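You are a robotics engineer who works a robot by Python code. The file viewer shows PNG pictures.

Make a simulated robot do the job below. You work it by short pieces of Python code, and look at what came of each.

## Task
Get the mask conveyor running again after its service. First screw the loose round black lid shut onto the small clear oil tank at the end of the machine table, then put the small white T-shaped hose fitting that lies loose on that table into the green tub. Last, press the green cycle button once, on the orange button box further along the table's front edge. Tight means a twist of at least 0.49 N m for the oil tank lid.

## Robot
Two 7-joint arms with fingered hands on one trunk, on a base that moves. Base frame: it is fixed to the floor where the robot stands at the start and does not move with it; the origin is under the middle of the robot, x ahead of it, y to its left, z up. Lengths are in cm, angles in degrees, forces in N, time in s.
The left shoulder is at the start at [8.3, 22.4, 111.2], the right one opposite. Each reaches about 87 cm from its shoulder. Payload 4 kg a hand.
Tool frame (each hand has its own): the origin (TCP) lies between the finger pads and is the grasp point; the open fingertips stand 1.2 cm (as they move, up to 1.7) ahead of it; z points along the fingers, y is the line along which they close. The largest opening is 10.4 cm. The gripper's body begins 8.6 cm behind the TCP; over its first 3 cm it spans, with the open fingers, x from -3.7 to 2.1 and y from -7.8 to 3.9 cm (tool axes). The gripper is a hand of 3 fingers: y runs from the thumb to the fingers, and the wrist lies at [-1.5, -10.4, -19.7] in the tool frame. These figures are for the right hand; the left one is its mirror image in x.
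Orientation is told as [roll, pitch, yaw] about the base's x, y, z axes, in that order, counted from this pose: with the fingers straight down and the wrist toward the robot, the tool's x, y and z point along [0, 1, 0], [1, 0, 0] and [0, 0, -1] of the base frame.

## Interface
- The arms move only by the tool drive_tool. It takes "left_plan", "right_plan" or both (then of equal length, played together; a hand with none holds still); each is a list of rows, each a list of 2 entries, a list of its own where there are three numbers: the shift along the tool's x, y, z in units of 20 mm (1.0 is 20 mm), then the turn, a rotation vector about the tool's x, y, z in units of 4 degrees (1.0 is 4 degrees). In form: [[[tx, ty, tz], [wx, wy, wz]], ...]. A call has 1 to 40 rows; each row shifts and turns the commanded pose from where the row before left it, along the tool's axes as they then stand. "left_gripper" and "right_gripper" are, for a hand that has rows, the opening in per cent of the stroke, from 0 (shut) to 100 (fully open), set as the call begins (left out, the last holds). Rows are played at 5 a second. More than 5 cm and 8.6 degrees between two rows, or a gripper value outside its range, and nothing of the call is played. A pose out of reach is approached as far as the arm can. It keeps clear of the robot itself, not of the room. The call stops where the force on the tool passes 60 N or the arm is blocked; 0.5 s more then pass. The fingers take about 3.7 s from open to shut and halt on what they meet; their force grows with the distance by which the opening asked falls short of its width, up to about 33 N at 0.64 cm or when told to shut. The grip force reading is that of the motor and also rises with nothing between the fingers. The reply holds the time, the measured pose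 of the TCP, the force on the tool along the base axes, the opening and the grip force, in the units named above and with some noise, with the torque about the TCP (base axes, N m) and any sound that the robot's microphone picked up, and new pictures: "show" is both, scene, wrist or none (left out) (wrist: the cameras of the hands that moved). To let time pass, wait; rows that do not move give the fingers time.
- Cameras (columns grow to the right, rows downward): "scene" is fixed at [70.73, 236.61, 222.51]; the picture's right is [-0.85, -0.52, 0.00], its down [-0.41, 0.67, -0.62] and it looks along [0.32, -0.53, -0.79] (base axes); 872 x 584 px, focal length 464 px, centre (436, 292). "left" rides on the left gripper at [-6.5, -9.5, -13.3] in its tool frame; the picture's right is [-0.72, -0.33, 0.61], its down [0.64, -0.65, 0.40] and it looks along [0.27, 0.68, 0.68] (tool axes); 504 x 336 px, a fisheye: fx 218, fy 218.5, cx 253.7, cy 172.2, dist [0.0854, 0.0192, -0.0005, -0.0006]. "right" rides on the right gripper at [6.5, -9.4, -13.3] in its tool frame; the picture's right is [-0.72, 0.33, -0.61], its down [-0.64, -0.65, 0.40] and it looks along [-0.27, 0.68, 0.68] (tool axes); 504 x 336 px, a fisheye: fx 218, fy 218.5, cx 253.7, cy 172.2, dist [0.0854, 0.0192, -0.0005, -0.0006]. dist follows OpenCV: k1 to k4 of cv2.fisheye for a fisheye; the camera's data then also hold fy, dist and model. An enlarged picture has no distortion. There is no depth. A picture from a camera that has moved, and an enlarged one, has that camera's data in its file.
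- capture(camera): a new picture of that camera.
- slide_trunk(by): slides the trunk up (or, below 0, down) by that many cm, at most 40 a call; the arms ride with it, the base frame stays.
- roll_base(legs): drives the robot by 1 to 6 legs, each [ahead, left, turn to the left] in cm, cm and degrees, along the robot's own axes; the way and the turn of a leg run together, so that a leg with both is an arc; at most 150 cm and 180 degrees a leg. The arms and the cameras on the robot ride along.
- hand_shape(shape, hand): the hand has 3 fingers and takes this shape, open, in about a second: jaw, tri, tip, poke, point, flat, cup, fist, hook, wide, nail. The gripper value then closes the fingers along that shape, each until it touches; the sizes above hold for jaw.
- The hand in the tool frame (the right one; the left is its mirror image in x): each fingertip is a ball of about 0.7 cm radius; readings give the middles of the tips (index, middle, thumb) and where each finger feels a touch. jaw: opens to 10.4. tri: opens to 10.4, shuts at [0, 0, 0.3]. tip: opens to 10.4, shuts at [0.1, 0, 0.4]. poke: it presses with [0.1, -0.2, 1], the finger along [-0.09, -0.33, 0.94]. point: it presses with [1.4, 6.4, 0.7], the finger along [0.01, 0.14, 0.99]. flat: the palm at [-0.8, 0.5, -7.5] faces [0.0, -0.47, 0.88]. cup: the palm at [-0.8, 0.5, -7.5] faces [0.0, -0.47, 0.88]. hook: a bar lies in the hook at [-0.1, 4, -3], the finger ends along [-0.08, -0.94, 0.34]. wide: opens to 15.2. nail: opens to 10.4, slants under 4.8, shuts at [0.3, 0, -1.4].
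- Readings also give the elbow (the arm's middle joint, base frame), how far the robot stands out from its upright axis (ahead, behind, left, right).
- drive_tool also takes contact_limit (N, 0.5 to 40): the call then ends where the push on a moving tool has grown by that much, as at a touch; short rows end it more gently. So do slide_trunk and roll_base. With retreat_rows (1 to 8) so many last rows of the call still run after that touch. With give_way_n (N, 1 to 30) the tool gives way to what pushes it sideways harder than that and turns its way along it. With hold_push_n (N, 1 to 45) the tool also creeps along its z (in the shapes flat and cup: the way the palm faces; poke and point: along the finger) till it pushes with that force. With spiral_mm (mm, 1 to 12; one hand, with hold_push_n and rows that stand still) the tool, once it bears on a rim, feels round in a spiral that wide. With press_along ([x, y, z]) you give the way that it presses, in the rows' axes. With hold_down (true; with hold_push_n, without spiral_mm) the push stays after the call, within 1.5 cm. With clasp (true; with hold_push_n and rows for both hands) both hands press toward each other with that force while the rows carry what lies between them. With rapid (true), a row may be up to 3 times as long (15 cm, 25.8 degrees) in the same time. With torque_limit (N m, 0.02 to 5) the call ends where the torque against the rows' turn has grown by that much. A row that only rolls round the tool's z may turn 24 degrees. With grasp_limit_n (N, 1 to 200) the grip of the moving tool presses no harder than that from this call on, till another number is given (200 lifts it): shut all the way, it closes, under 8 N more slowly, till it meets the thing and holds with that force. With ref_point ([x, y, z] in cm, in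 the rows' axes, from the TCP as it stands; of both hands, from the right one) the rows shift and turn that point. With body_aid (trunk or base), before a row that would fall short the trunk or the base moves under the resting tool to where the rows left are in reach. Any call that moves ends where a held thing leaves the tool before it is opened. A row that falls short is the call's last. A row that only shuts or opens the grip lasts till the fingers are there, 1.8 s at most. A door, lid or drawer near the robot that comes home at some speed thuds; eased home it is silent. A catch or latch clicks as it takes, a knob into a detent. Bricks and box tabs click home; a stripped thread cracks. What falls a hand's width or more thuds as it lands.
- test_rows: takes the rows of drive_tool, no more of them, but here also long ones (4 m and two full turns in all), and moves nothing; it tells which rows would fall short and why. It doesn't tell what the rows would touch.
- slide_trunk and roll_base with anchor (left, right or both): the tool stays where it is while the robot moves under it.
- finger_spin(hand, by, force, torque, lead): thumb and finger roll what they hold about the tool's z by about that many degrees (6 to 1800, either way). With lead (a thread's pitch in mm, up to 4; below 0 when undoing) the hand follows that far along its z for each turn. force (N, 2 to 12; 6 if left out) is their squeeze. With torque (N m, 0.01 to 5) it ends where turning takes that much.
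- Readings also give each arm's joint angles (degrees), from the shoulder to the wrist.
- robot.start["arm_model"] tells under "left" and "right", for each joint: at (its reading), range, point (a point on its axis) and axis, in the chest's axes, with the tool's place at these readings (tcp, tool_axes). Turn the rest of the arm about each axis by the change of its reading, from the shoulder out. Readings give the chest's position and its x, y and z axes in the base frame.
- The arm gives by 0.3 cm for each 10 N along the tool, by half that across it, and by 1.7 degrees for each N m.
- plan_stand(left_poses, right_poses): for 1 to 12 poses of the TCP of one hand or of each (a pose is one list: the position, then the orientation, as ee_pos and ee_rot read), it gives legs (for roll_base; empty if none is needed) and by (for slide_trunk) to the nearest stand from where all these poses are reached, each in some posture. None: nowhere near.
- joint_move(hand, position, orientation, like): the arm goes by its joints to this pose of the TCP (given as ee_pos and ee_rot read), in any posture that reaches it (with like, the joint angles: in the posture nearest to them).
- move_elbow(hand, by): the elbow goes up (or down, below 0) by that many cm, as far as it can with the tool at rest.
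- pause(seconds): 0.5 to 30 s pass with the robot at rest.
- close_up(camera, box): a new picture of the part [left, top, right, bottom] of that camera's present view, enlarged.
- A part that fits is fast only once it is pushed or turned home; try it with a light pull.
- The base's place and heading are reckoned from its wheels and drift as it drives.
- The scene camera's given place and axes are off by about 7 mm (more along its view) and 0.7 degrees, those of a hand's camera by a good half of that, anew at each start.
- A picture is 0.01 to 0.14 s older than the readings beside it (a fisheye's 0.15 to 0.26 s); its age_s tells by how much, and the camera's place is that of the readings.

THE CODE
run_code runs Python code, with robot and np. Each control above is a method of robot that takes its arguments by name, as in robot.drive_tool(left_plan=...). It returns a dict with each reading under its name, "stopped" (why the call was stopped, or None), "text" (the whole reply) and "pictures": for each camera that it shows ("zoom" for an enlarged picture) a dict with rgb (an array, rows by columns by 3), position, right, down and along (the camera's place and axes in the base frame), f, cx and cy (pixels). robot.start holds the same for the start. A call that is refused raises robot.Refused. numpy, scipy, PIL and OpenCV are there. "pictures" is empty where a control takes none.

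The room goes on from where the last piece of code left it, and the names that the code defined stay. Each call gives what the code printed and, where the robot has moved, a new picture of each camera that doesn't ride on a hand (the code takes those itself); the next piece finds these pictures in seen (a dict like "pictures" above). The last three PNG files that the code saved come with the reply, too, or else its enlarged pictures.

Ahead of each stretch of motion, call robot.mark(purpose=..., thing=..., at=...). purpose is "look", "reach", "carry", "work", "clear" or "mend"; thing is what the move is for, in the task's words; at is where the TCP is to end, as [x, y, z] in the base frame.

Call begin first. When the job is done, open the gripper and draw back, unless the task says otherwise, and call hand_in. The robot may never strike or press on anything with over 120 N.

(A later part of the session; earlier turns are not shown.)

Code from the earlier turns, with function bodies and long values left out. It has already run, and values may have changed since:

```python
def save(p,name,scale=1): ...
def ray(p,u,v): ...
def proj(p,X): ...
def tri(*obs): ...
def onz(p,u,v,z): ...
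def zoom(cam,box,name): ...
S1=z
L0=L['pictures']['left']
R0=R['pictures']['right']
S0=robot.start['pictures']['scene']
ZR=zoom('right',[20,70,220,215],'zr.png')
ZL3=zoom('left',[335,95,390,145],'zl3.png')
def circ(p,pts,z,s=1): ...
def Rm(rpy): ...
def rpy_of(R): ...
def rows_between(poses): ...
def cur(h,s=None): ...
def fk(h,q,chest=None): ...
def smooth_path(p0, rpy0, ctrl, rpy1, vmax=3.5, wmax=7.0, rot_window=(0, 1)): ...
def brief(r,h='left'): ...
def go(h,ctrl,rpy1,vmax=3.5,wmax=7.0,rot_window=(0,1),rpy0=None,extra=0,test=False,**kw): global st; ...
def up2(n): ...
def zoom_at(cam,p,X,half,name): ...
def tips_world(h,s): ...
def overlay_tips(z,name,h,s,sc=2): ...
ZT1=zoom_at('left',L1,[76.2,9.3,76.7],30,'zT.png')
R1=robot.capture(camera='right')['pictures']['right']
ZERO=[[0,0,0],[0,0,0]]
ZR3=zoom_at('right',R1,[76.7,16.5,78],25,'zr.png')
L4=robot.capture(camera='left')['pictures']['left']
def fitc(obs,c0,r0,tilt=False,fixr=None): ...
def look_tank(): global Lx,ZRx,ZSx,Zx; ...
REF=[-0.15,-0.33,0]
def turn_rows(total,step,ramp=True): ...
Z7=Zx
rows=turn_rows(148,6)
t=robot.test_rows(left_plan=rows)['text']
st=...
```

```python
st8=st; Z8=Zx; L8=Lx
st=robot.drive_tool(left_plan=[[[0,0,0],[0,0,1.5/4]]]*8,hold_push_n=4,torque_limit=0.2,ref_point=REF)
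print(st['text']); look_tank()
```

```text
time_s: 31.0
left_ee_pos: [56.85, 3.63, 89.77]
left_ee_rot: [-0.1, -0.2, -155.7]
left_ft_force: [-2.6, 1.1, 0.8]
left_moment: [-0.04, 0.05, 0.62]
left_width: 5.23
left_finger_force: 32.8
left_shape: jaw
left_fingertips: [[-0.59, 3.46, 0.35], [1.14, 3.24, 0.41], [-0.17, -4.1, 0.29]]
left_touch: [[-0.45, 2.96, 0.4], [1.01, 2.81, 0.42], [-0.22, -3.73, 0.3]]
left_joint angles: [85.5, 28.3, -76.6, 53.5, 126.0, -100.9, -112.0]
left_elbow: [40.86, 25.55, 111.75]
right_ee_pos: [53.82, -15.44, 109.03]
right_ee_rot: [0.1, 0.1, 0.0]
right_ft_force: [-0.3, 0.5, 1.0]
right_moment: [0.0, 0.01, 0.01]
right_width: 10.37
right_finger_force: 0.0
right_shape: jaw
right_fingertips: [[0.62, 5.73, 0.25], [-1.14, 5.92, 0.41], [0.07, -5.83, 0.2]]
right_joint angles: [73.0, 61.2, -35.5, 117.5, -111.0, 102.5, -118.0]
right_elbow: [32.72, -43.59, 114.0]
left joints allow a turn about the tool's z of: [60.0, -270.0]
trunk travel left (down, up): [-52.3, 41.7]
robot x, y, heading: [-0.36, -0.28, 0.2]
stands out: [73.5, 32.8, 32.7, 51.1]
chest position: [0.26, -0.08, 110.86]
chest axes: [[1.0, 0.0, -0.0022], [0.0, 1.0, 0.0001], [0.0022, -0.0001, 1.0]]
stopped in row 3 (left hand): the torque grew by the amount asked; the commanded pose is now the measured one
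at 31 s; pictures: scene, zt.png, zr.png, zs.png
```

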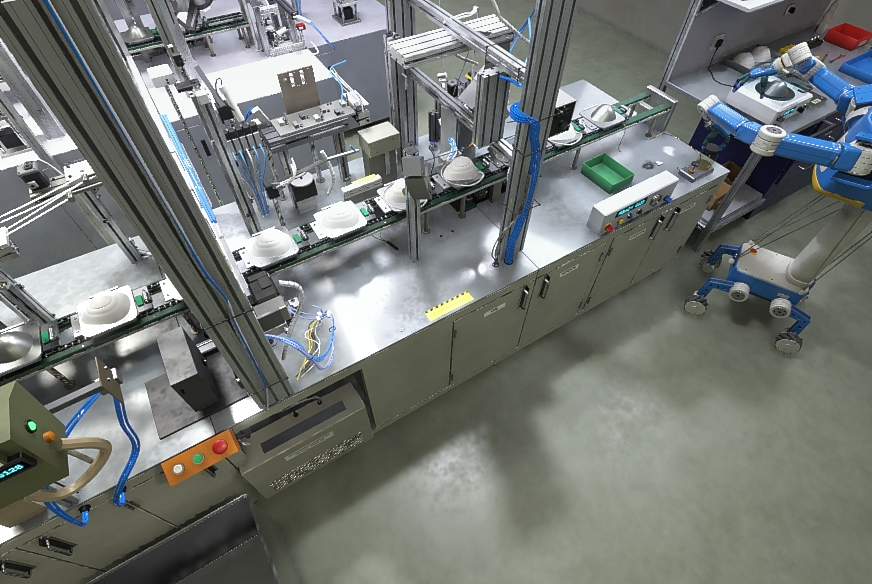

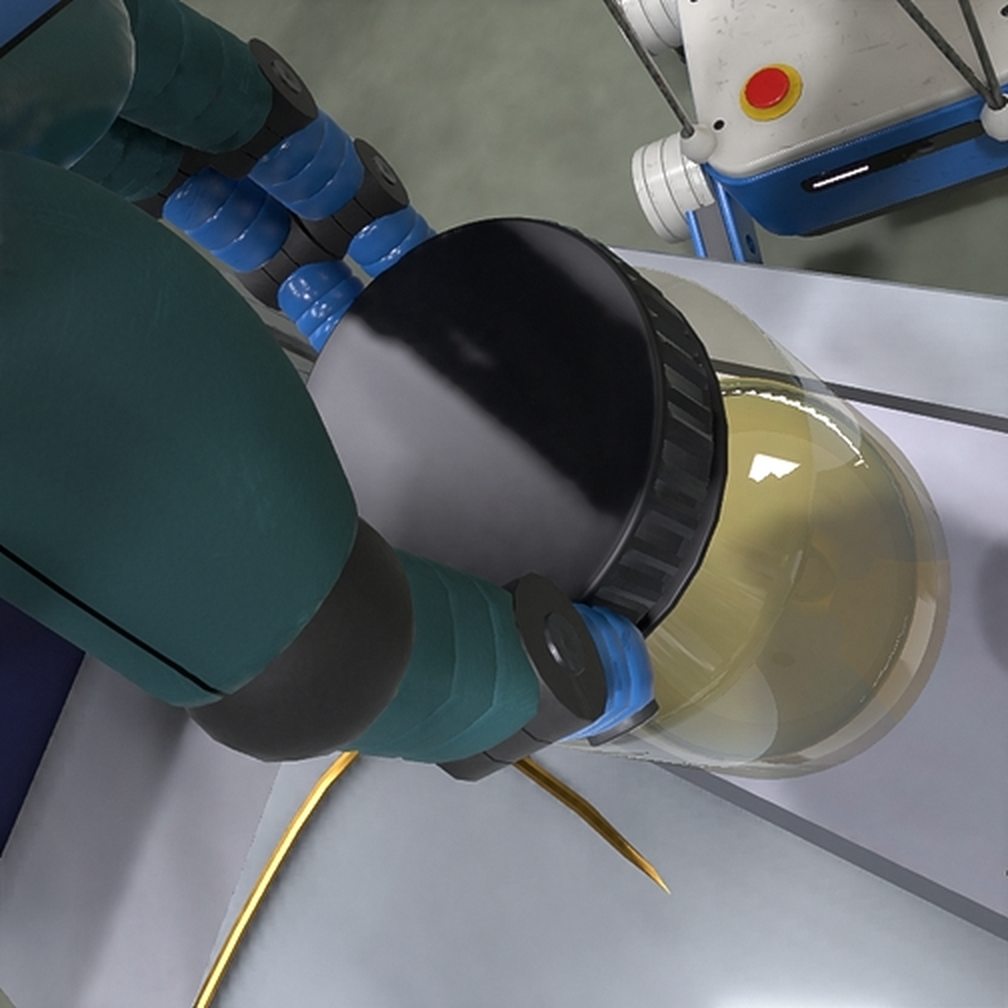

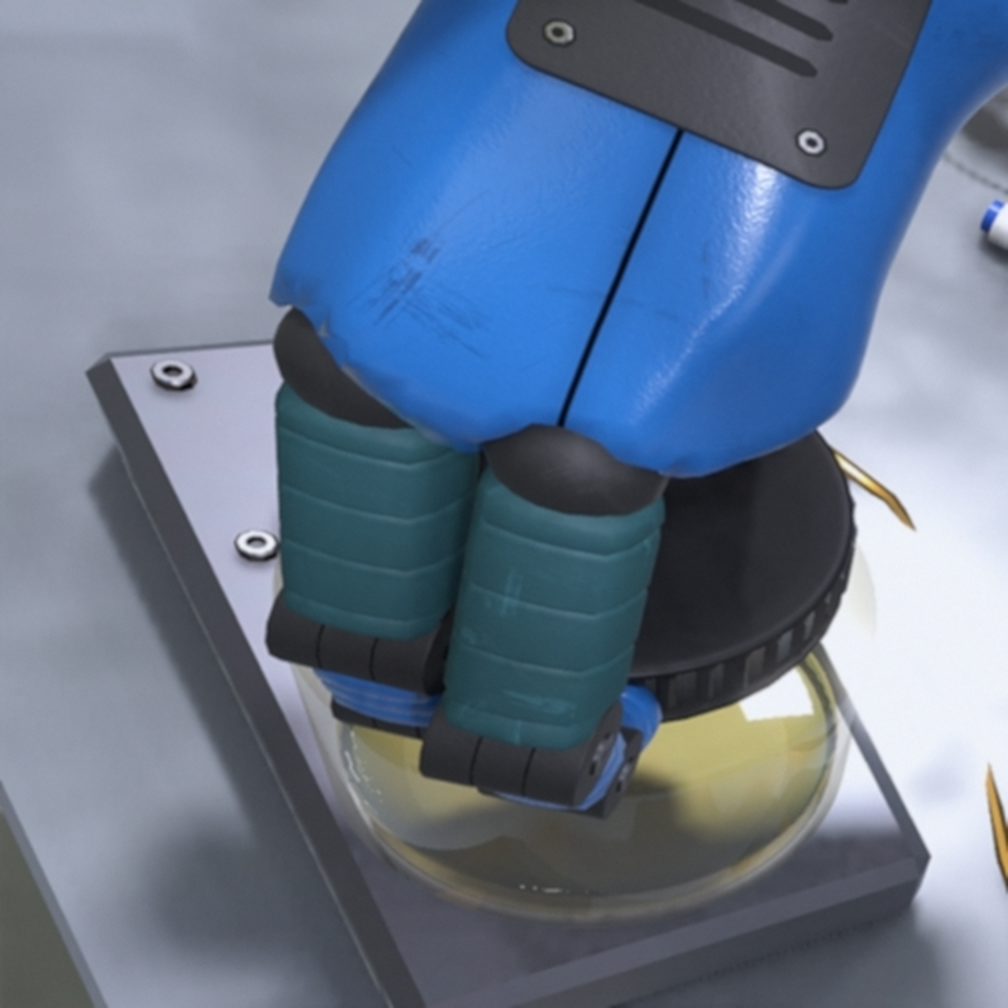

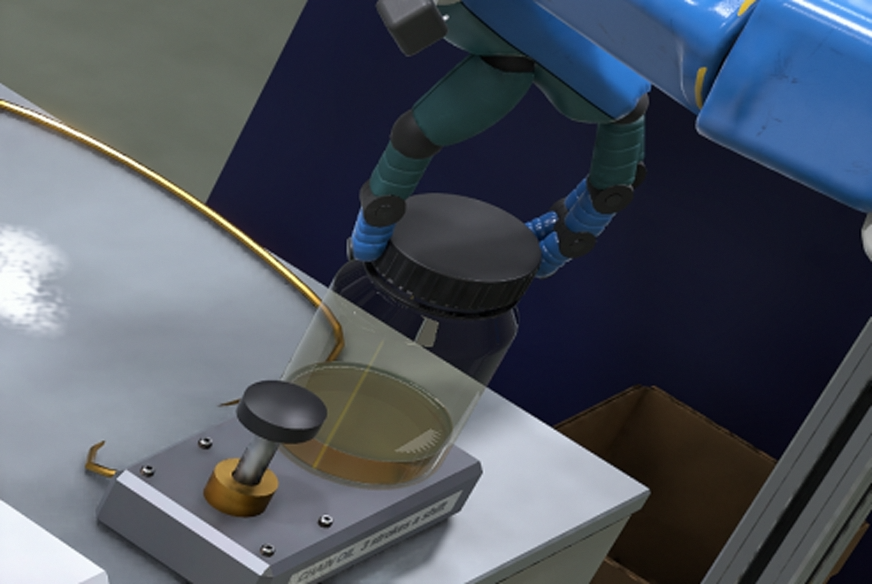

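```python
def px(u,v): return ((u+.5)/2-.5,(v+.5)/2-.5)
print('bar end', tri((ZT1,*px(771,672)),(ZL3,*px(826,368))), tri((ZT1,*px(771,672)),(ZL3,*px(826,368)),(Z7,*px(248,887)),(ZR3,*px(892,988))))
print('stem end', tri((ZT1,*px(274,673)),(ZL3,*px(635,443))))
for z in (76.55,):
    A=onz(ZT1,*px(771,672),z);B=onz(ZT1,*px(308,283),z);C=onz(ZT1,*px(274,673),z)
    print(A,B,C,(A+B)/2,np.linalg.norm(A-B),np.degrees(np.arctan2(*(B-A)[[1,0]])),np.linalg.norm(C-(A+B)/2),np.degrees(np.arctan2(*(C-(A+B)/2)[[1,0]])))
    print('stem dia',np.linalg.norm(onz(ZT1,*px(233,572),z)-onz(ZT1,*px(385,717),z)))
# tub
print('tub near corners', tri((L0,569/2,187/2),(ZR,379,67)), tri((L0,587/2,279/2),(ZR,224,35)), tri((L0,497/2,314/2),(R0,165/2,3/2)),tri((L0,496/2,225/2),(R0,286/2,13/2)))
for z in (81.5,82): print([onz(L0,u/2,v/2,z) for u,v in [(569,187),(587,279),(497,314),(496,225)]], [onz(S1,u,v,z) for u,v in [(167,163),(313,265),(208,316),(66,208)]])
print('control box', tri((L0,606/2,309/2),(S1,466,247),(L4,681/2,62/2)), tri((L0,613/2,372/2),(S1,527,287),(L4,597/2,86/2)))
print('hose top/conveyor', tri((L0,601/2,88/2),(R0,400/2,71/2),(S1,255,18)))
print('conveyor foot', tri((L0,803/2,97/2),(R0,432/2,294/2),(S1,380,75)))
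```

```text
bar end (array([74.55,  8.44, 76.35]), [0.02, 0.02]) (array([74.52,  8.34, 76.83]), [0.14, 0.34, 0.34, 0.31])
stem end (array([75.73, 11.  , 76.49]), [0.05, 0.05])
[74.5   8.45 76.55] [78.12  9.52 76.55] [75.75 11.02 76.55] [76.31   8.985 76.55 ] 3.7748244992317237 16.46663133484831 2.1106456358185763 105.38606665179893
stem dia 1.357239846158369
tub near corners (array([100.87,  23.35,  82.39]), [0.27, 0.27]) (array([82.52, 30.76, 82.69]), [0.44, 0.44]) (array([89.4 , 44.43, 82.47]), [0.11, 0.11]) (array([107.66,  36.91,  82.3 ]), [0.13, 0.13])
[array([101.67,  23.27,  81.5 ]), array([83.07, 30.81, 81.5 ]), array([90.36, 44.77, 81.5 ]), array([108.69,  37.04,  81.5 ])] [array([102.69,  21.16,  81.5 ]), array([84.67, 30.  , 81.5 ]), array([91.06, 43.19, 81.5 ]), array([108.97,  33.99,  81.5 ])]
[array([100.96,  23.33,  82.  ]), array([82.58, 30.78, 82.  ]), array([89.78, 44.58, 82.  ]), array([107.9 ,  36.94,  82.  ])] [array([102.57,  21.93,  82.  ]), array([84.62, 30.73, 82.  ]), array([90.99, 43.87, 82.  ]), array([108.83,  34.71,  82.  ])]
control box (array([71.84, 30.5 , 88.17]), [0.62, 0.77, 0.3]) (array([65.21, 33.86, 88.44]), [0.77, 0.85, 0.12])
hose top/conveyor (array([99.99, 10.54, 92.53]), [0.56, 0.52, 0.88])
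conveyor foot (array([ 88.04, -13.52,  76.22]), [1.12, 0.23, 1.21])
at 31 s; pictures: none, as the robot has not moved
```

```python
p,Rc=cur('left')
ctrl=[p+[0,0,9],[70,8,99],[76,9.7,96],[76,9.7,82.5]]
rows,poses=smooth_path(p,st['left_ee_rot'],ctrl,[0,0,-74],3,7.5,(0.15,1))
for p_,R_ in poses: print(p_.round(1),rpy_of(R_).round(0)[2],np.linalg.norm(p_[:2]-[57.2,4.1]).round(1))
print(robot.test_rows(left_plan=rows)['text'])
robot.mark(purpose="clear",thing="oil tank lid",at=[float(x) for x in p])
st=robot.drive_tool(left_plan=[ZERO],left_gripper=86)
brief(st)
if st['left_width']>8.3:
    robot.mark(purpose="reach",thing="white T-shaped hose fitting",at=[76,9.7,77.1])
    go('left',ctrl,[0,0,-74],3,7.5,(0.15,1))
    brief(st)
    L9=robot.capture(camera='left')['pictures']['left']; st9=st; save(L9,'l.png',2)
    Z9=zoom_at('left',L9,[76.1,9.5,76.6],32,'zt.png')
    ZR9=zoom_at('right',R1,[57.2,4.2,89],40,'zr.png')
```

```text
[56.8  3.6 89.8] -156.0 0.6
[56.9  3.6 90. ] -156.0 0.6
[56.9  3.6 90.5] -156.0 0.6
[57.   3.7 91.4] -156.0 0.4
[57.4  3.8 92.6] -155.0 0.4
[58.2  4.1 93.9] -154.0 1.0
[59.5  4.5 95.1] -151.0 2.3
[61.2  5.1 96.1] -147.0 4.2
[63.3  5.7 96.7] -142.0 6.3
[65.6  6.5 96.8] -136.0 8.7
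[67.9  7.2 96.6] -129.0 11.1
[70.1  7.9 95.7] -123.0 13.5
[72.1  8.5 94.4] -115.0 15.6
[73.6  9.  92.6] -108.0 17.2
[74.7  9.3 90.7] -101.0 18.3
[75.3  9.5 88.7] -95.0 18.9
[75.7  9.6 86.9] -89.0 19.3
[75.9  9.7 85.4] -84.0 19.5
[76.   9.7 84.2] -80.0 19.6
[76.   9.7 83.2] -77.0 19.6
[76.   9.7 82.7] -75.0 19.6
[76.   9.7 82.5] -74.0 19.6
left hand would fall short: row 9, 10, 11, 12, 13 (row 9: joint 6 at its end (1 is at the shoulder); short by 2.3 cm and 5.0 degrees; no clear posture reaches the last pose from here; it does with the base 10.0 cm ahead and 0.0 to the left; it does with the tool turned by [8.0, -29.0, 0.0] degrees about the base axes; with body_aid the robot looks for a place from which the rows are in reach)
left fingertips at the last pose, as now bent (base frame): [[76.7, 6.0, 82.2], [78.2, 6.6, 82.2], [75.0, 13.3, 82.2]]
t 32.2 stopped None
  ee_pos [56.92, 3.77, 89.7]
  ee_rot [-0.1, 0.1, -156.5]
  ft_force [-0.1, 0.8, 0.2]
  moment [0.01, 0.03, -0.01]
  width 9.11
  finger_force 0.0
  fingertips [[-0.58, 5.16, 0.46], [0.97, 5.2, 0.44], [-0.05, -5.24, 0.29]]
  joint angles [85.7, 28.0, -76.7, 53.2, 125.6, -101.3, -112.9]
  elbow [41.18, 25.37, 112.04]
21 left hand would fall short: row 9, 10, 11, 12, 13 (row 9: joint 6 at its end (1 is at the shoulder); short by 2.6 cm and 6.0 degrees; no clear posture reaches the last pose from here; it does with the base 10.0 cm ahead and 0.0 to the left; it does with the tool turned by [8.0, -29.0, 0.0] degrees about the base axes; with body_aid the robot looks for a place from which the rows are in reach)
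left fingertips at the last pose, as now bent (base frame): [[77.0, 4.3, 82.1], [78.6, 4.8, 82.1], [74.6, 14.5, 82.2]]
t 32.2 stopped None
  ee_pos [56.92, 3.77, 89.7]
  ee_rot [-0.1, 0.1, -156.5]
  ft_force [-0.1, 0.8, 0.2]
  moment [0.01, 0.03, -0.01]
  width 9.11
  finger_force 0.0
  fingertips [[-0.58, 5.16, 0.46], [0.97, 5.2, 0.44], [-0.05, -5.24, 0.29]]
  joint angles [85.7, 28.0, -76.7, 53.2, 125.6, -101.3, -112.9]
  elbow [41.18, 25.37, 112.04]
Traceback (most recent call last):
  File "code23", line 15, in <module>
    Z9=zoom_at('left',L9,[76.1,9.5,76.6],32,'zt.png')
  File "code8", line 32, in zoom_at
    z=robot.close_up(camera=cam,box=box)['pictures']['zoom']; save(z,name,2 if cam!='scene' else 1); return z
      ~~~~~~~~~~~~~~^^^^^^^^^^^^^^^^^^^^
Refused: 377 is not a number from 0 to 336
at 32 s; pictures: scene, l.png
```

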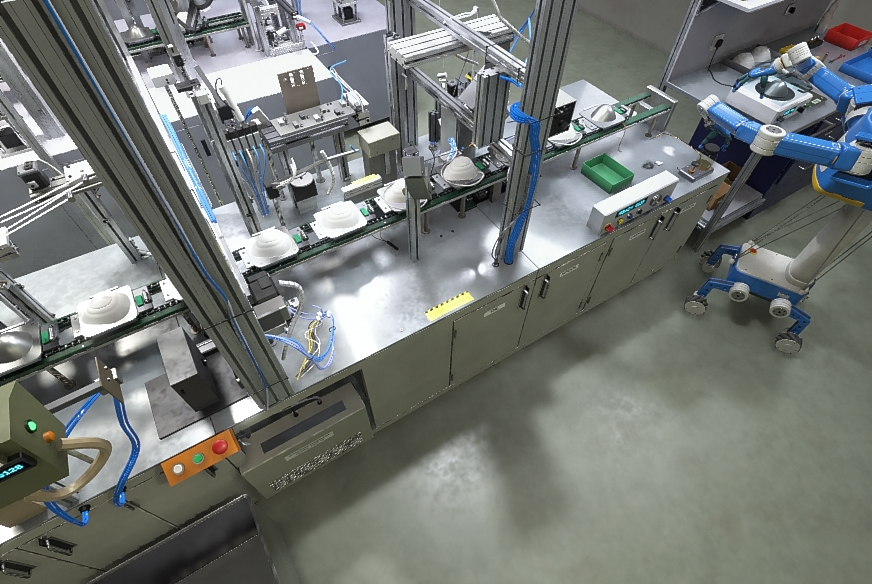

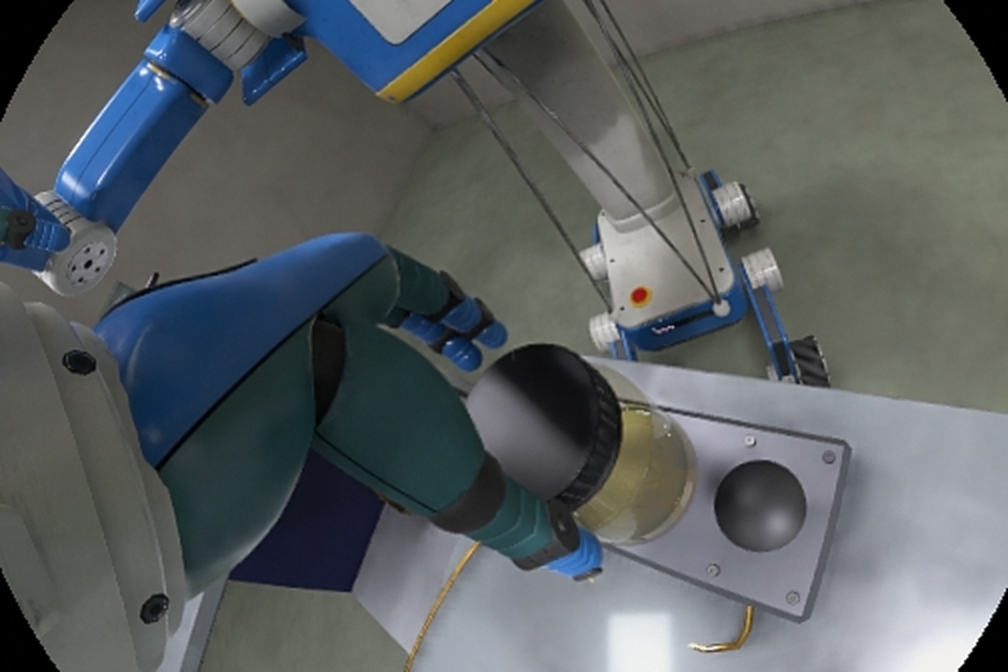

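```python
p,Rc=cur('left')
ctrl=[p+[0,0,9],[70,8,98],[76,9.7,95],[76,9.7,82.5]]
for yaw,win in [(-74,(0,0.5)),(-74,(0,0.7)),(16,(0,0.9))]:
    rows,poses=smooth_path(p,st['left_ee_rot'],ctrl,[0,0,yaw],3,8.3,win)
    rows2=rows+[[[0,0,2.7],[0,0,0]]] if len(rows)<40 else rows
    print(yaw,win,len(rows),robot.test_rows(left_plan=rows2)['text'].split('\n')[0])
for P in ([91,34,79.5,0,0,0],[91,34,79.5,0,-20,0],[91,34,79.5,0,-35,10],[89,33,80,0,-30,10]):
    print(P,robot.plan_stand(left_poses=[P])['text'])
```

```text
-74 (0, 0.5) 32 left hand would fall short: row 22, 23, 24, 25, 26, 27, 28, 29, 30, 31, 32, 33 (row 22: the arm is stretched; short by 0.5 cm and 0.0 degrees; no clear posture reaches the last pose from here; it does with the base 10.0 cm ahead and 0.0 to the left; it does with the tool turned by [8.0, -29.0, 0.0] degrees about the base axes; with body_aid the robot looks for a place from which the rows are in reach)
-74 (0, 0.7) 23 left hand would fall short: row 16, 17, 18, 19, 20, 21, 22, 23, 24 (row 16: the arm is stretched; short by 0.8 cm and 0.0 degrees; no clear posture reaches the last pose from here; it does with the base 10.0 cm ahead and 0.0 to the left; it does with the tool turned by [8.0, -29.0, 0.0] degrees about the base axes; with body_aid the robot looks for a place from which the rows are in reach)
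16 (0, 0.9) 37 every row is in reach
[91, 34, 79.5, 0, 0, 0] legs: [[22.5, 0.0, 0.0]]
by: -10.0
[91, 34, 79.5, 0, -20, 0] legs: [[15.0, 7.5, 0.0]]
by: -10.0
[91, 34, 79.5, 0, -35, 10] legs: [[15.0, 0.0, 0.0]]
by: -10.0
[89, 33, 80, 0, -30, 10] legs: [[15.0, 0.0, 0.0]]
by: 0.0
at 32 s; pictures: scene
```

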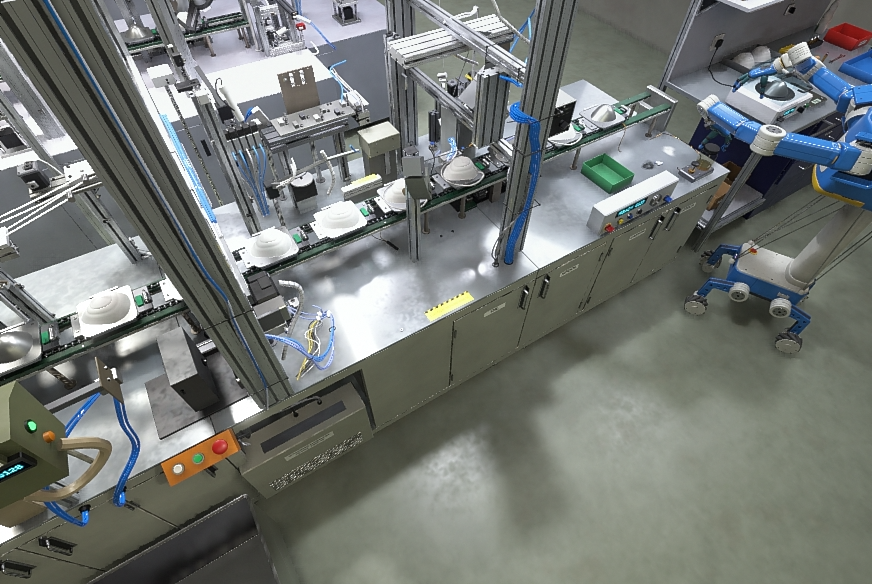

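```python
print('wheels',onz(L9,805/2,360/2,6),onz(R0,25/2,548/2,6),onz(R0,178/2,658/2,6),onz(L0,895/2,598/2,6))
for u,v in [(695,305),(711,262),(788,342)]: print(onz(S0,u,v,6))
print('edge',[onz(L0,u/2,v/2,76) for u,v in [(1000,333),(850,372),(660,413)]],[onz(R0,u/2,v/2,76) for u,v in [(146,530),(70,340),(36,180)]])
E=np.array([onz(L0,u/2,v/2,76) for u,v in [(1000,333),(850,372),(660,413)]]+[onz(R0,u/2,v/2,76) for u,v in [(146,530),(70,340),(36,180)]])
th=np.radians(-26.2); n=np.array([np.cos(th),np.sin(th),0]); e=np.array([-n[1],n[0],0])
print(E@n,E@e)
for nm,(u,v,zz) in dict(green=(198,458,76),edge1=(360,365,76),edge2=(520,283,76),edge3=(728,172,76),edge4=(100,494,76),floor1=(375,432,0),floor2=(680,258,0),post1=(508,264,76),post2=(280,402,76)).items():
    X=onz(S0,u,v,zz);print(nm,X,(X@n).round(1),(X@e).round(1))
```

```text
wheels [23.51 20.    6.  ] [25.12 19.33  6.  ] [ 24.88 -19.73   6.  ] [24.91 21.97  6.  ]
[26.49 20.68  6.  ]
[ 25.58 -19.17   6.  ]
[-22.66  20.18   6.  ]
edge [array([45.97,  1.69, 76.  ]), array([53.43, 15.38, 76.  ]), array([63.73, 34.17, 76.  ])] [array([44.15, -4.79, 76.  ]), array([52.52, 12.44, 76.  ]), array([61.52, 30.27, 76.  ])]
[40.50082236 41.15015468 42.09602091 41.72877006 41.63167677 41.83495274] [21.8123907  37.38949144 58.79648649 15.19461581 34.34978151 54.32145091]
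green [160.07 233.53  76.  ] 40.5 280.2
edge1 [136.86 180.61  76.  ] 43.1 222.5
edge2 [104.24 116.21  76.  ] 42.2 150.3
edge3 [45.61 -4.57 76.  ] 42.9 16.0
edge4 [176.6  256.19  76.  ] 45.3 307.8
floor1 [142.08 177.63   0.  ] 49.1 222.1
floor2 [ 42.17 -19.41   0.  ] 46.4 1.2
post1 [112.97 109.41  76.  ] 53.1 148.0
post2 [151.32 206.1   76.  ] 44.8 251.7
at 32 s; pictures: none, as the robot has not moved
```

```python
def leg_to(x,y,h):
    x0,y0,h0=st['robot x, y, heading']; dth=np.radians(h-h0)
    a=np.radians(h0)+dth/2; d=np.array([x-x0,y-y0]); k=np.sinc(dth/2/np.pi)
    return [float((np.cos(a)*d[0]+np.sin(a)*d[1])/k),float((-np.sin(a)*d[0]+np.cos(a)*d[1])/k),float(h-h0)]
p,Rc=cur('left')
robot.mark(purpose="reach",thing="white T-shaped hose fitting",at=[76,9.7,77.1])
r=go('left',[p+[0,0,6],[60,5.5,95.5],[66.5,9.2,94.5]],[0,0,-47.6],3,8.3,(0.05,1))
if r:
    brief(st)
    leg=leg_to(11.9,30.9,-26.2); print(leg)
    st=robot.roll_base(legs=[leg]); print(st['text'])
    L10=robot.capture(camera='left')['pictures']['left']; save(L10,'l.png',2)
    Z10=zoom_at('left',L10,[76.1,9.5,76.6],25,'zt.png')
    R10=robot.capture(camera='right')['pictures']['right']; save(R10,'r.png',2)
```

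```text
22 rows
t 37.6 stopped None
  ee_pos [66.6, 9.1, 94.55]
  ee_rot [-0.4, 0.2, -47.8]
  ft_force [-0.4, -0.5, 0.3]
  moment [0.04, -0.04, 0.04]
  width 9.1
  finger_force 0.1
  fingertips [[-0.58, 5.16, 0.46], [0.97, 5.2, 0.44], [-0.05, -5.24, 0.29]]
  joint angles [94.2, 55.4, -91.8, 83.8, 108.6, -42.1, -4.9]
  elbow [35.92, 37.78, 119.69]
[4.975701964541054, 33.43373244934327, -26.4]
time_s: 40.3
left_ee_pos: [75.97, 8.58, 94.54]
left_ee_rot: [-0.4, 0.1, -75.0]
left_ft_force: [0.3, -0.3, -0.4]
left_moment: [-0.02, 0.01, 0.06]
left_width: 9.1
left_finger_force: 0.1
left_shape: jaw
left_fingertips: [[-0.58, 5.16, 0.46], [0.97, 5.2, 0.44], [-0.05, -5.24, 0.29]]
left_joint angles: [94.2, 55.4, -91.8, 83.8, 108.6, -42.1, -5.0]
left_elbow: [61.62, 48.29, 119.86]
right_ee_pos: [53.32, -7.6, 108.93]
right_ee_rot: [-0.1, 0.2, -27.0]
right_ft_force: [-0.3, 0.3, 0.2]
right_moment: [0.01, -0.02, 0.03]
right_width: 10.37
right_finger_force: 0.0
right_shape: jaw
right_fingertips: [[0.62, 5.73, 0.25], [-1.14, 5.92, 0.41], [0.07, -5.83, 0.2]]
right_joint angles: [72.9, 61.0, -35.2, 117.5, -111.1, 102.8, -118.1]
right_elbow: [21.92, -22.9, 113.9]
trunk travel left (down, up): [-52.3, 41.7]
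robot x, y, heading: [12.45, 30.74, -27.1]
stands out: [73.2, 34.4, 45.9, 50.9]
chest position: [12.72, 30.61, 110.64]
chest axes: [[0.891, -0.454, -0.0031], [0.454, 0.891, -0.0006], [0.0031, -0.0009, 1.0]]
at 40 s; pictures: scene, l.png, zt.png, r.png
```

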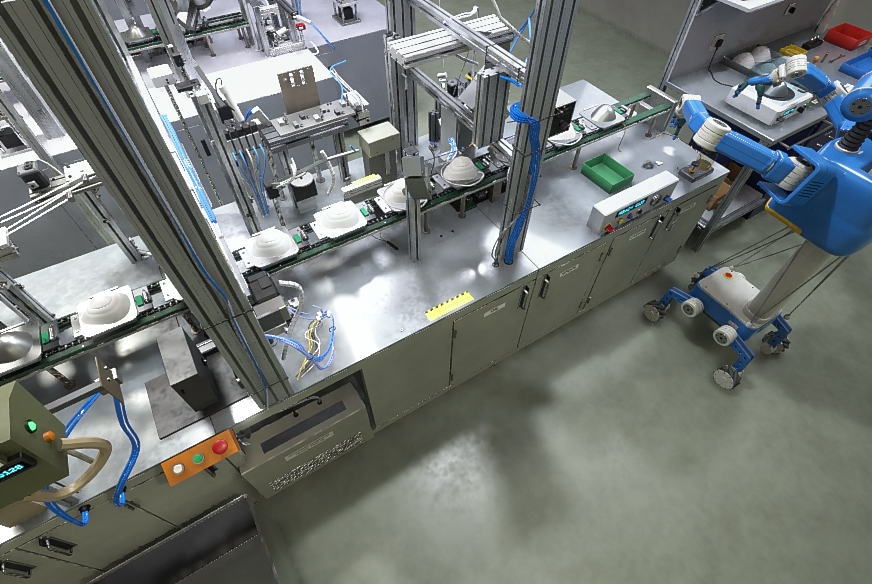

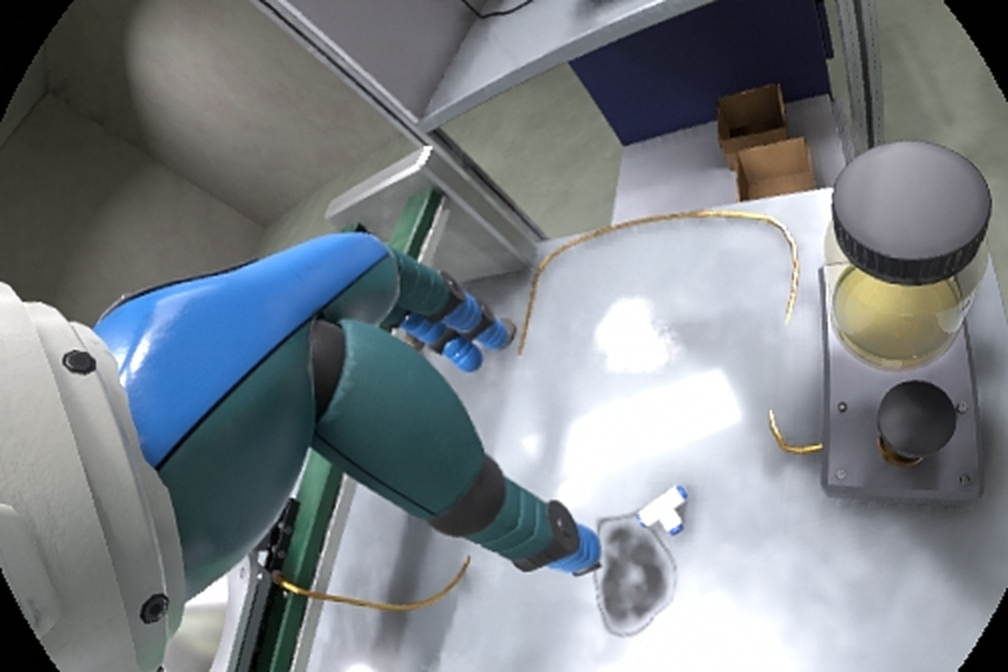

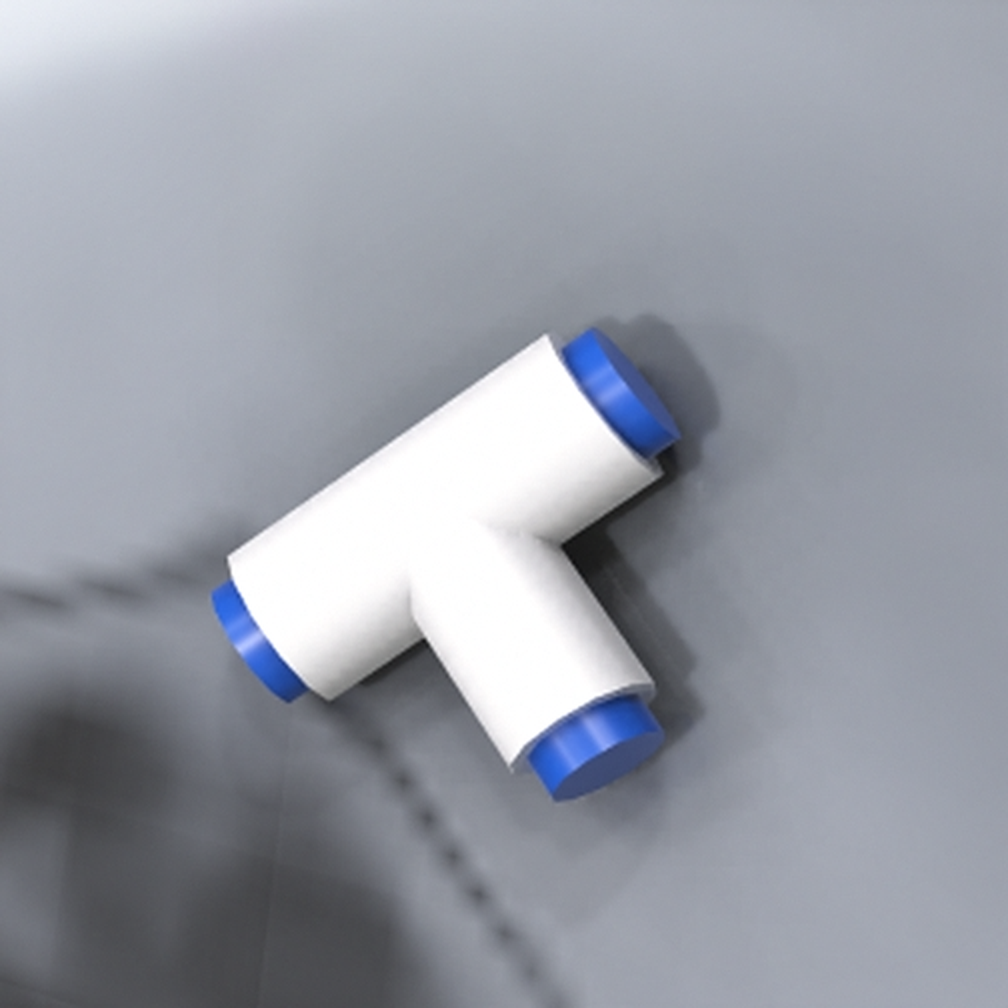

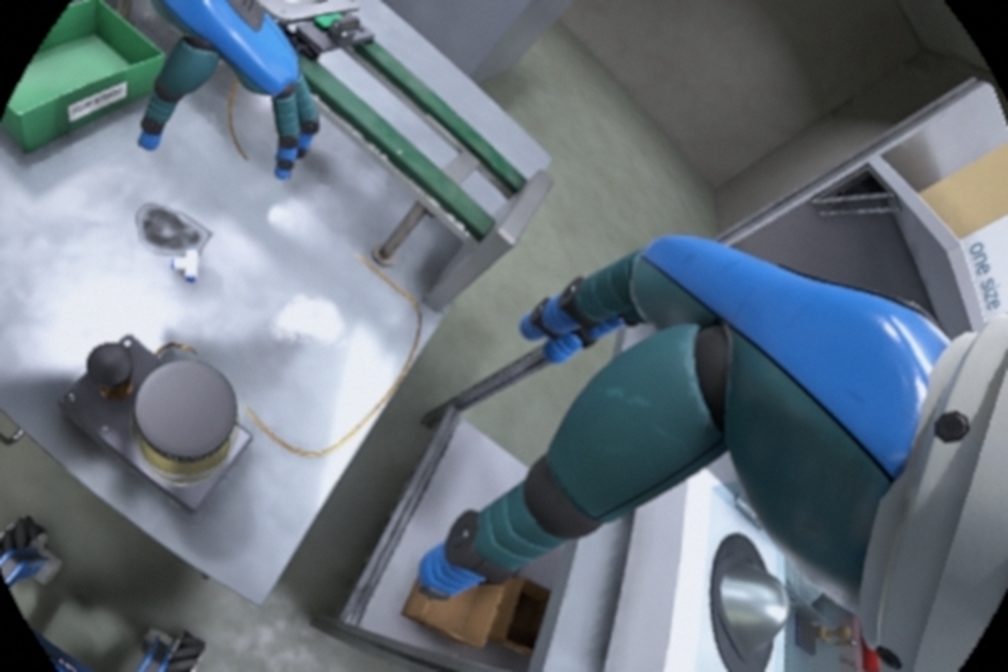

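```python
z=76.55
A=onz(Z10,*px(636,383),z);B=onz(Z10,*px(253,646),z);C=onz(Z10,*px(610,765),z);M=(A+B)/2
ang=np.degrees(np.arctan2(*(B-A)[[1,0]]))
print(A,B,C,M,np.linalg.norm(A-B),ang,np.linalg.norm(C-M),np.degrees(np.arctan2(*(C-M)[[1,0]])))
yawT=ang-90; RT=Rm([0,0,yawT])
G=M-RT[:,1]*0.70+RT[:,0]*0.0; print(G,yawT)
if np.linalg.norm(G[:2]-[76,9.7])<1.5:
    robot.mark(purpose="reach",thing="white T-shaped hose fitting",at=[float(G[0]),float(G[1]),77.1])
    go('left',[[G[0],G[1],86],[G[0],G[1],79.2]],[0,0,yawT],2.5,left_gripper=46)
    brief(st)
    L11=robot.capture(camera='left')['pictures']['left']
    Z11=zoom_at('left',L11,[G[0],G[1],77.5],50,'zt.png'); overlay_tips(Z11,'zt.png','left',st)
    ZR11=zoom_at('right',R10,[G[0],G[1],78],20,'zr.png')
```

```text
[74.69  9.02 76.55] [78.38 10.12 76.55] [75.91 11.59 76.55] [76.535  9.57  76.55 ] 3.850467504083106 16.59947556453343 2.1144798414740205 107.19237806411557
[76.33502428 10.24082763 76.55      ] -73.40052443546656
10 rows
t 42.8 stopped None
  ee_pos [76.29, 10.16, 79.26]
  ee_rot [0.0, 0.1, -73.4]
  ft_force [-0.2, -0.2, 0.0]
  moment [-0.01, 0.02, 0.01]
  width 4.7
  finger_force 0.1
  fingertips [[-0.64, 3.1, 0.42], [1.01, 3.2, 0.44], [0.09, -3.25, 0.25]]
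  joint angles [81.6, 50.5, -97.2, 81.2, 98.9, -27.7, -2.9]
  elbow [62.46, 47.39, 112.92]
at 43 s; pictures: scene, zt.png, zr.png
```

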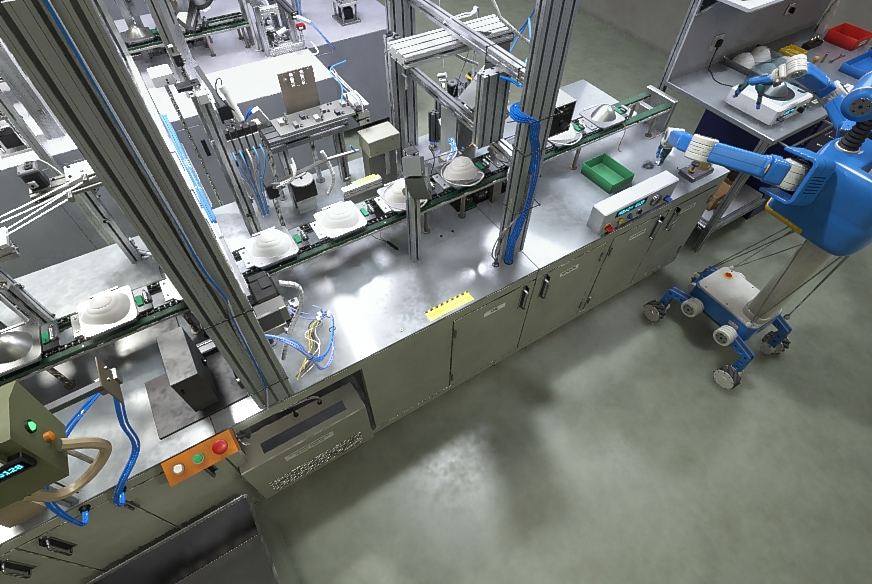

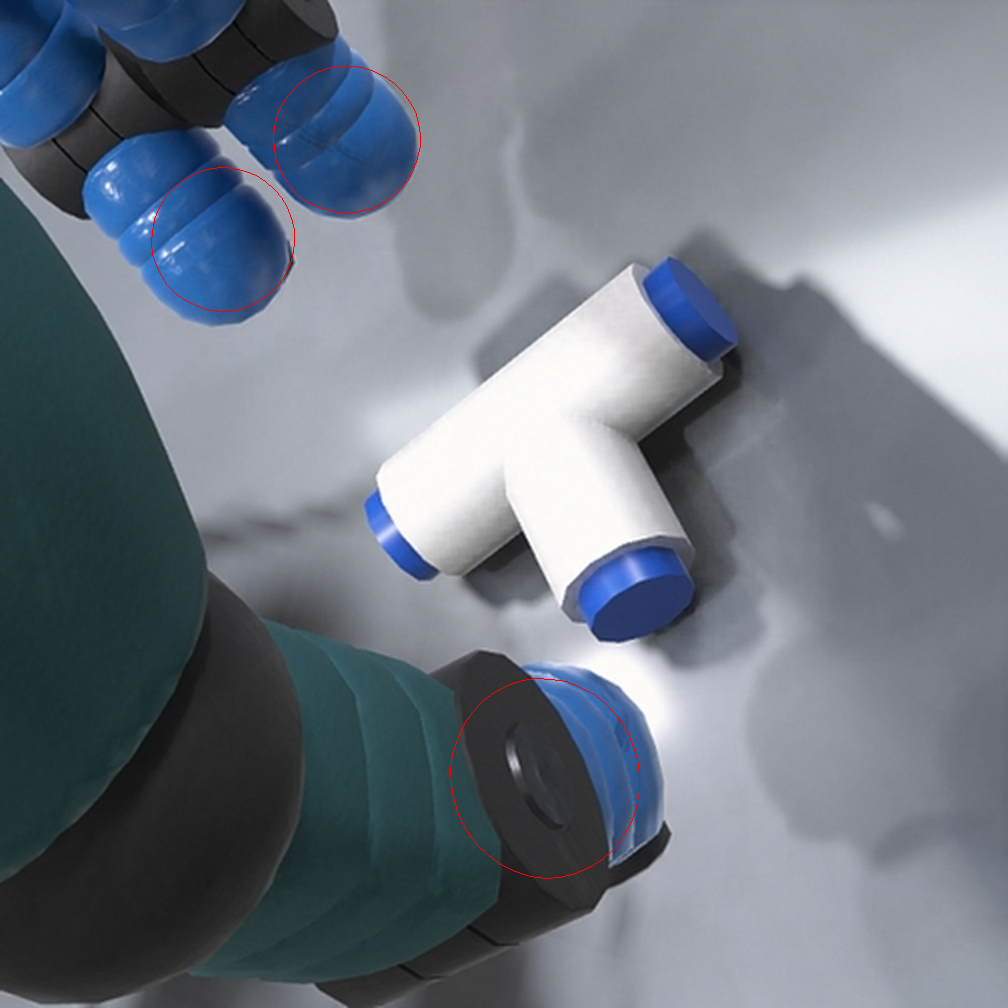

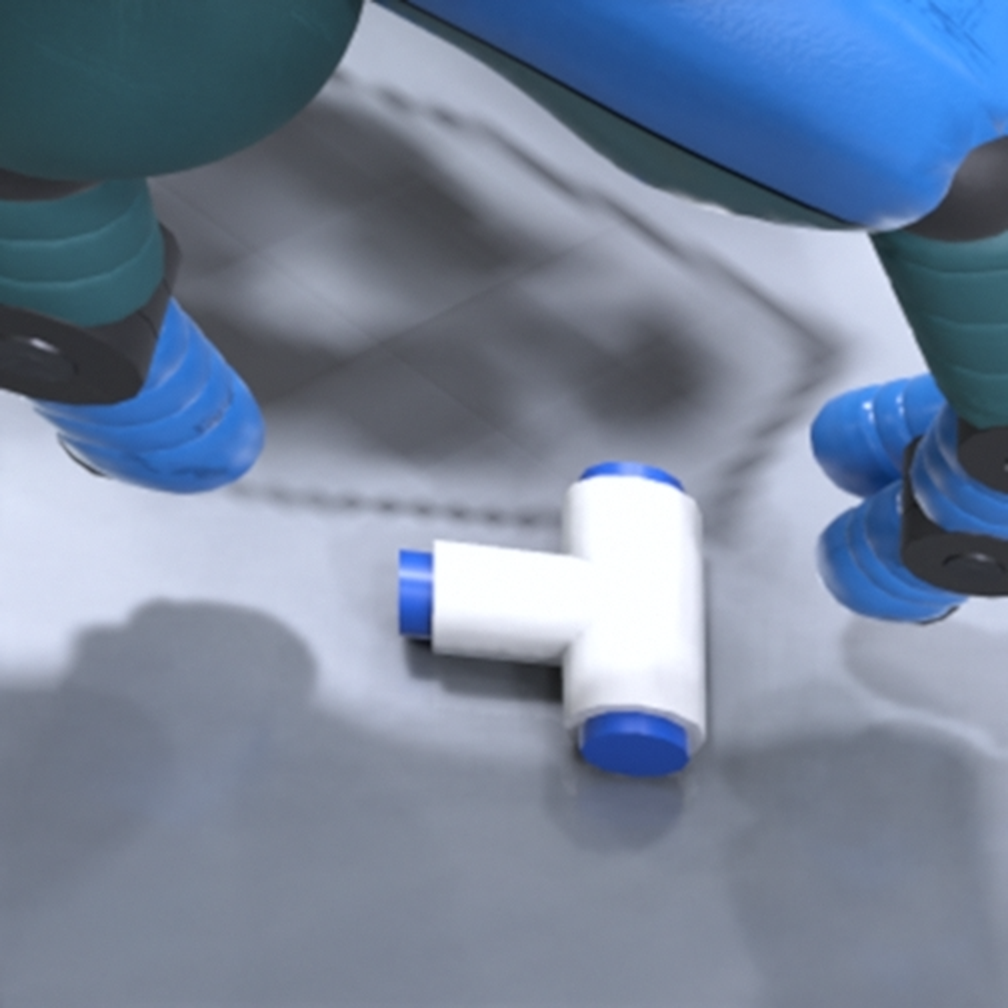

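```python
A=onz(Z11,*px(704,300),z);B=onz(Z11,*px(397,540),z);C=onz(Z11,*px(644,608),z);M=(A+B)/2
p,Rc=cur('left'); print(A,B,C,M,'in tool',Rc.T@(M-p),Rc.T@(C-p))
G=M-RT[:,1]*0.70+RT[:,0]*0.03; print(G)
if np.linalg.norm(G[:2]-p[:2])<0.5:
    go('left',[[G[0],G[1],78.5],[G[0],G[1],77.1]],[0,0,yawT],0.6,contact_limit=2.5)
    brief(st); print(st['text'].split('\n')[-1])
    st=robot.drive_tool(left_plan=[ZERO],left_gripper=0,grasp_limit_n=10)
    brief(st); print(st.get('left_touch'))
    Z12=zoom_at('left',L11,[G[0],G[1],79],50,'zt.png')
    ZR12=zoom_at('right',R10,[G[0],G[1],77.5],20,'zr.png')
```

```text
[74.38  8.84 76.55] [78.13  9.93 76.55] [75.62 11.41 76.55] [76.255  9.385 76.55 ] in tool [-0.25494977  0.73742963  2.70871707] [-0.28496567 -1.38458247  2.71242068]
[76.08377404 10.06439802 76.55      ]
6 rows
t 44.8 stopped stopped in row 6 (left hand): the force on the tool changed by as much as was asked; the commanded pose now lies on the row's line, as far along as the tool got
  ee_pos [76.15, 10.25, 77.32]
  ee_rot [0.0, 0.1, -73.4]
  ft_force [0.2, -0.8, 0.2]
  moment [0.05, 0.02, 0.0]
  width 4.7
  finger_force 0.1
  fingertips [[-0.64, 3.1, 0.42], [1.01, 3.2, 0.44], [0.09, -3.25, 0.25]]
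  joint angles [80.6, 48.9, -99.0, 79.8, 98.9, -25.3, -3.1]
  elbow [62.73, 46.75, 111.83]
stopped in row 6 (left hand): the force on the tool changed by as much as was asked; the commanded pose now lies on the row's line, as far along as the tool got
t 46.7 stopped None
  ee_pos [76.19, 10.3, 77.3]
  ee_rot [0.1, 0.1, -73.4]
  ft_force [-0.4, 0.0, 1.6]
  moment [-0.04, 0.02, -0.01]
  width 2.1
  finger_force 10.2
  fingertips [[-0.62, 1.46, 0.44], [1.1, 1.54, 0.31], [0.03, -2.0, 0.35]]
  joint angles [80.5, 49.0, -98.9, 79.7, 99.0, -25.3, -3.3]
  elbow [62.71, 46.8, 111.72]
[[-0.65, 1.12, 0.59], [1.09, 0.99, 0.35], [-0.06, -1.36, 0.27]]
at 47 s; pictures: scene, zt.png, zr.png
```

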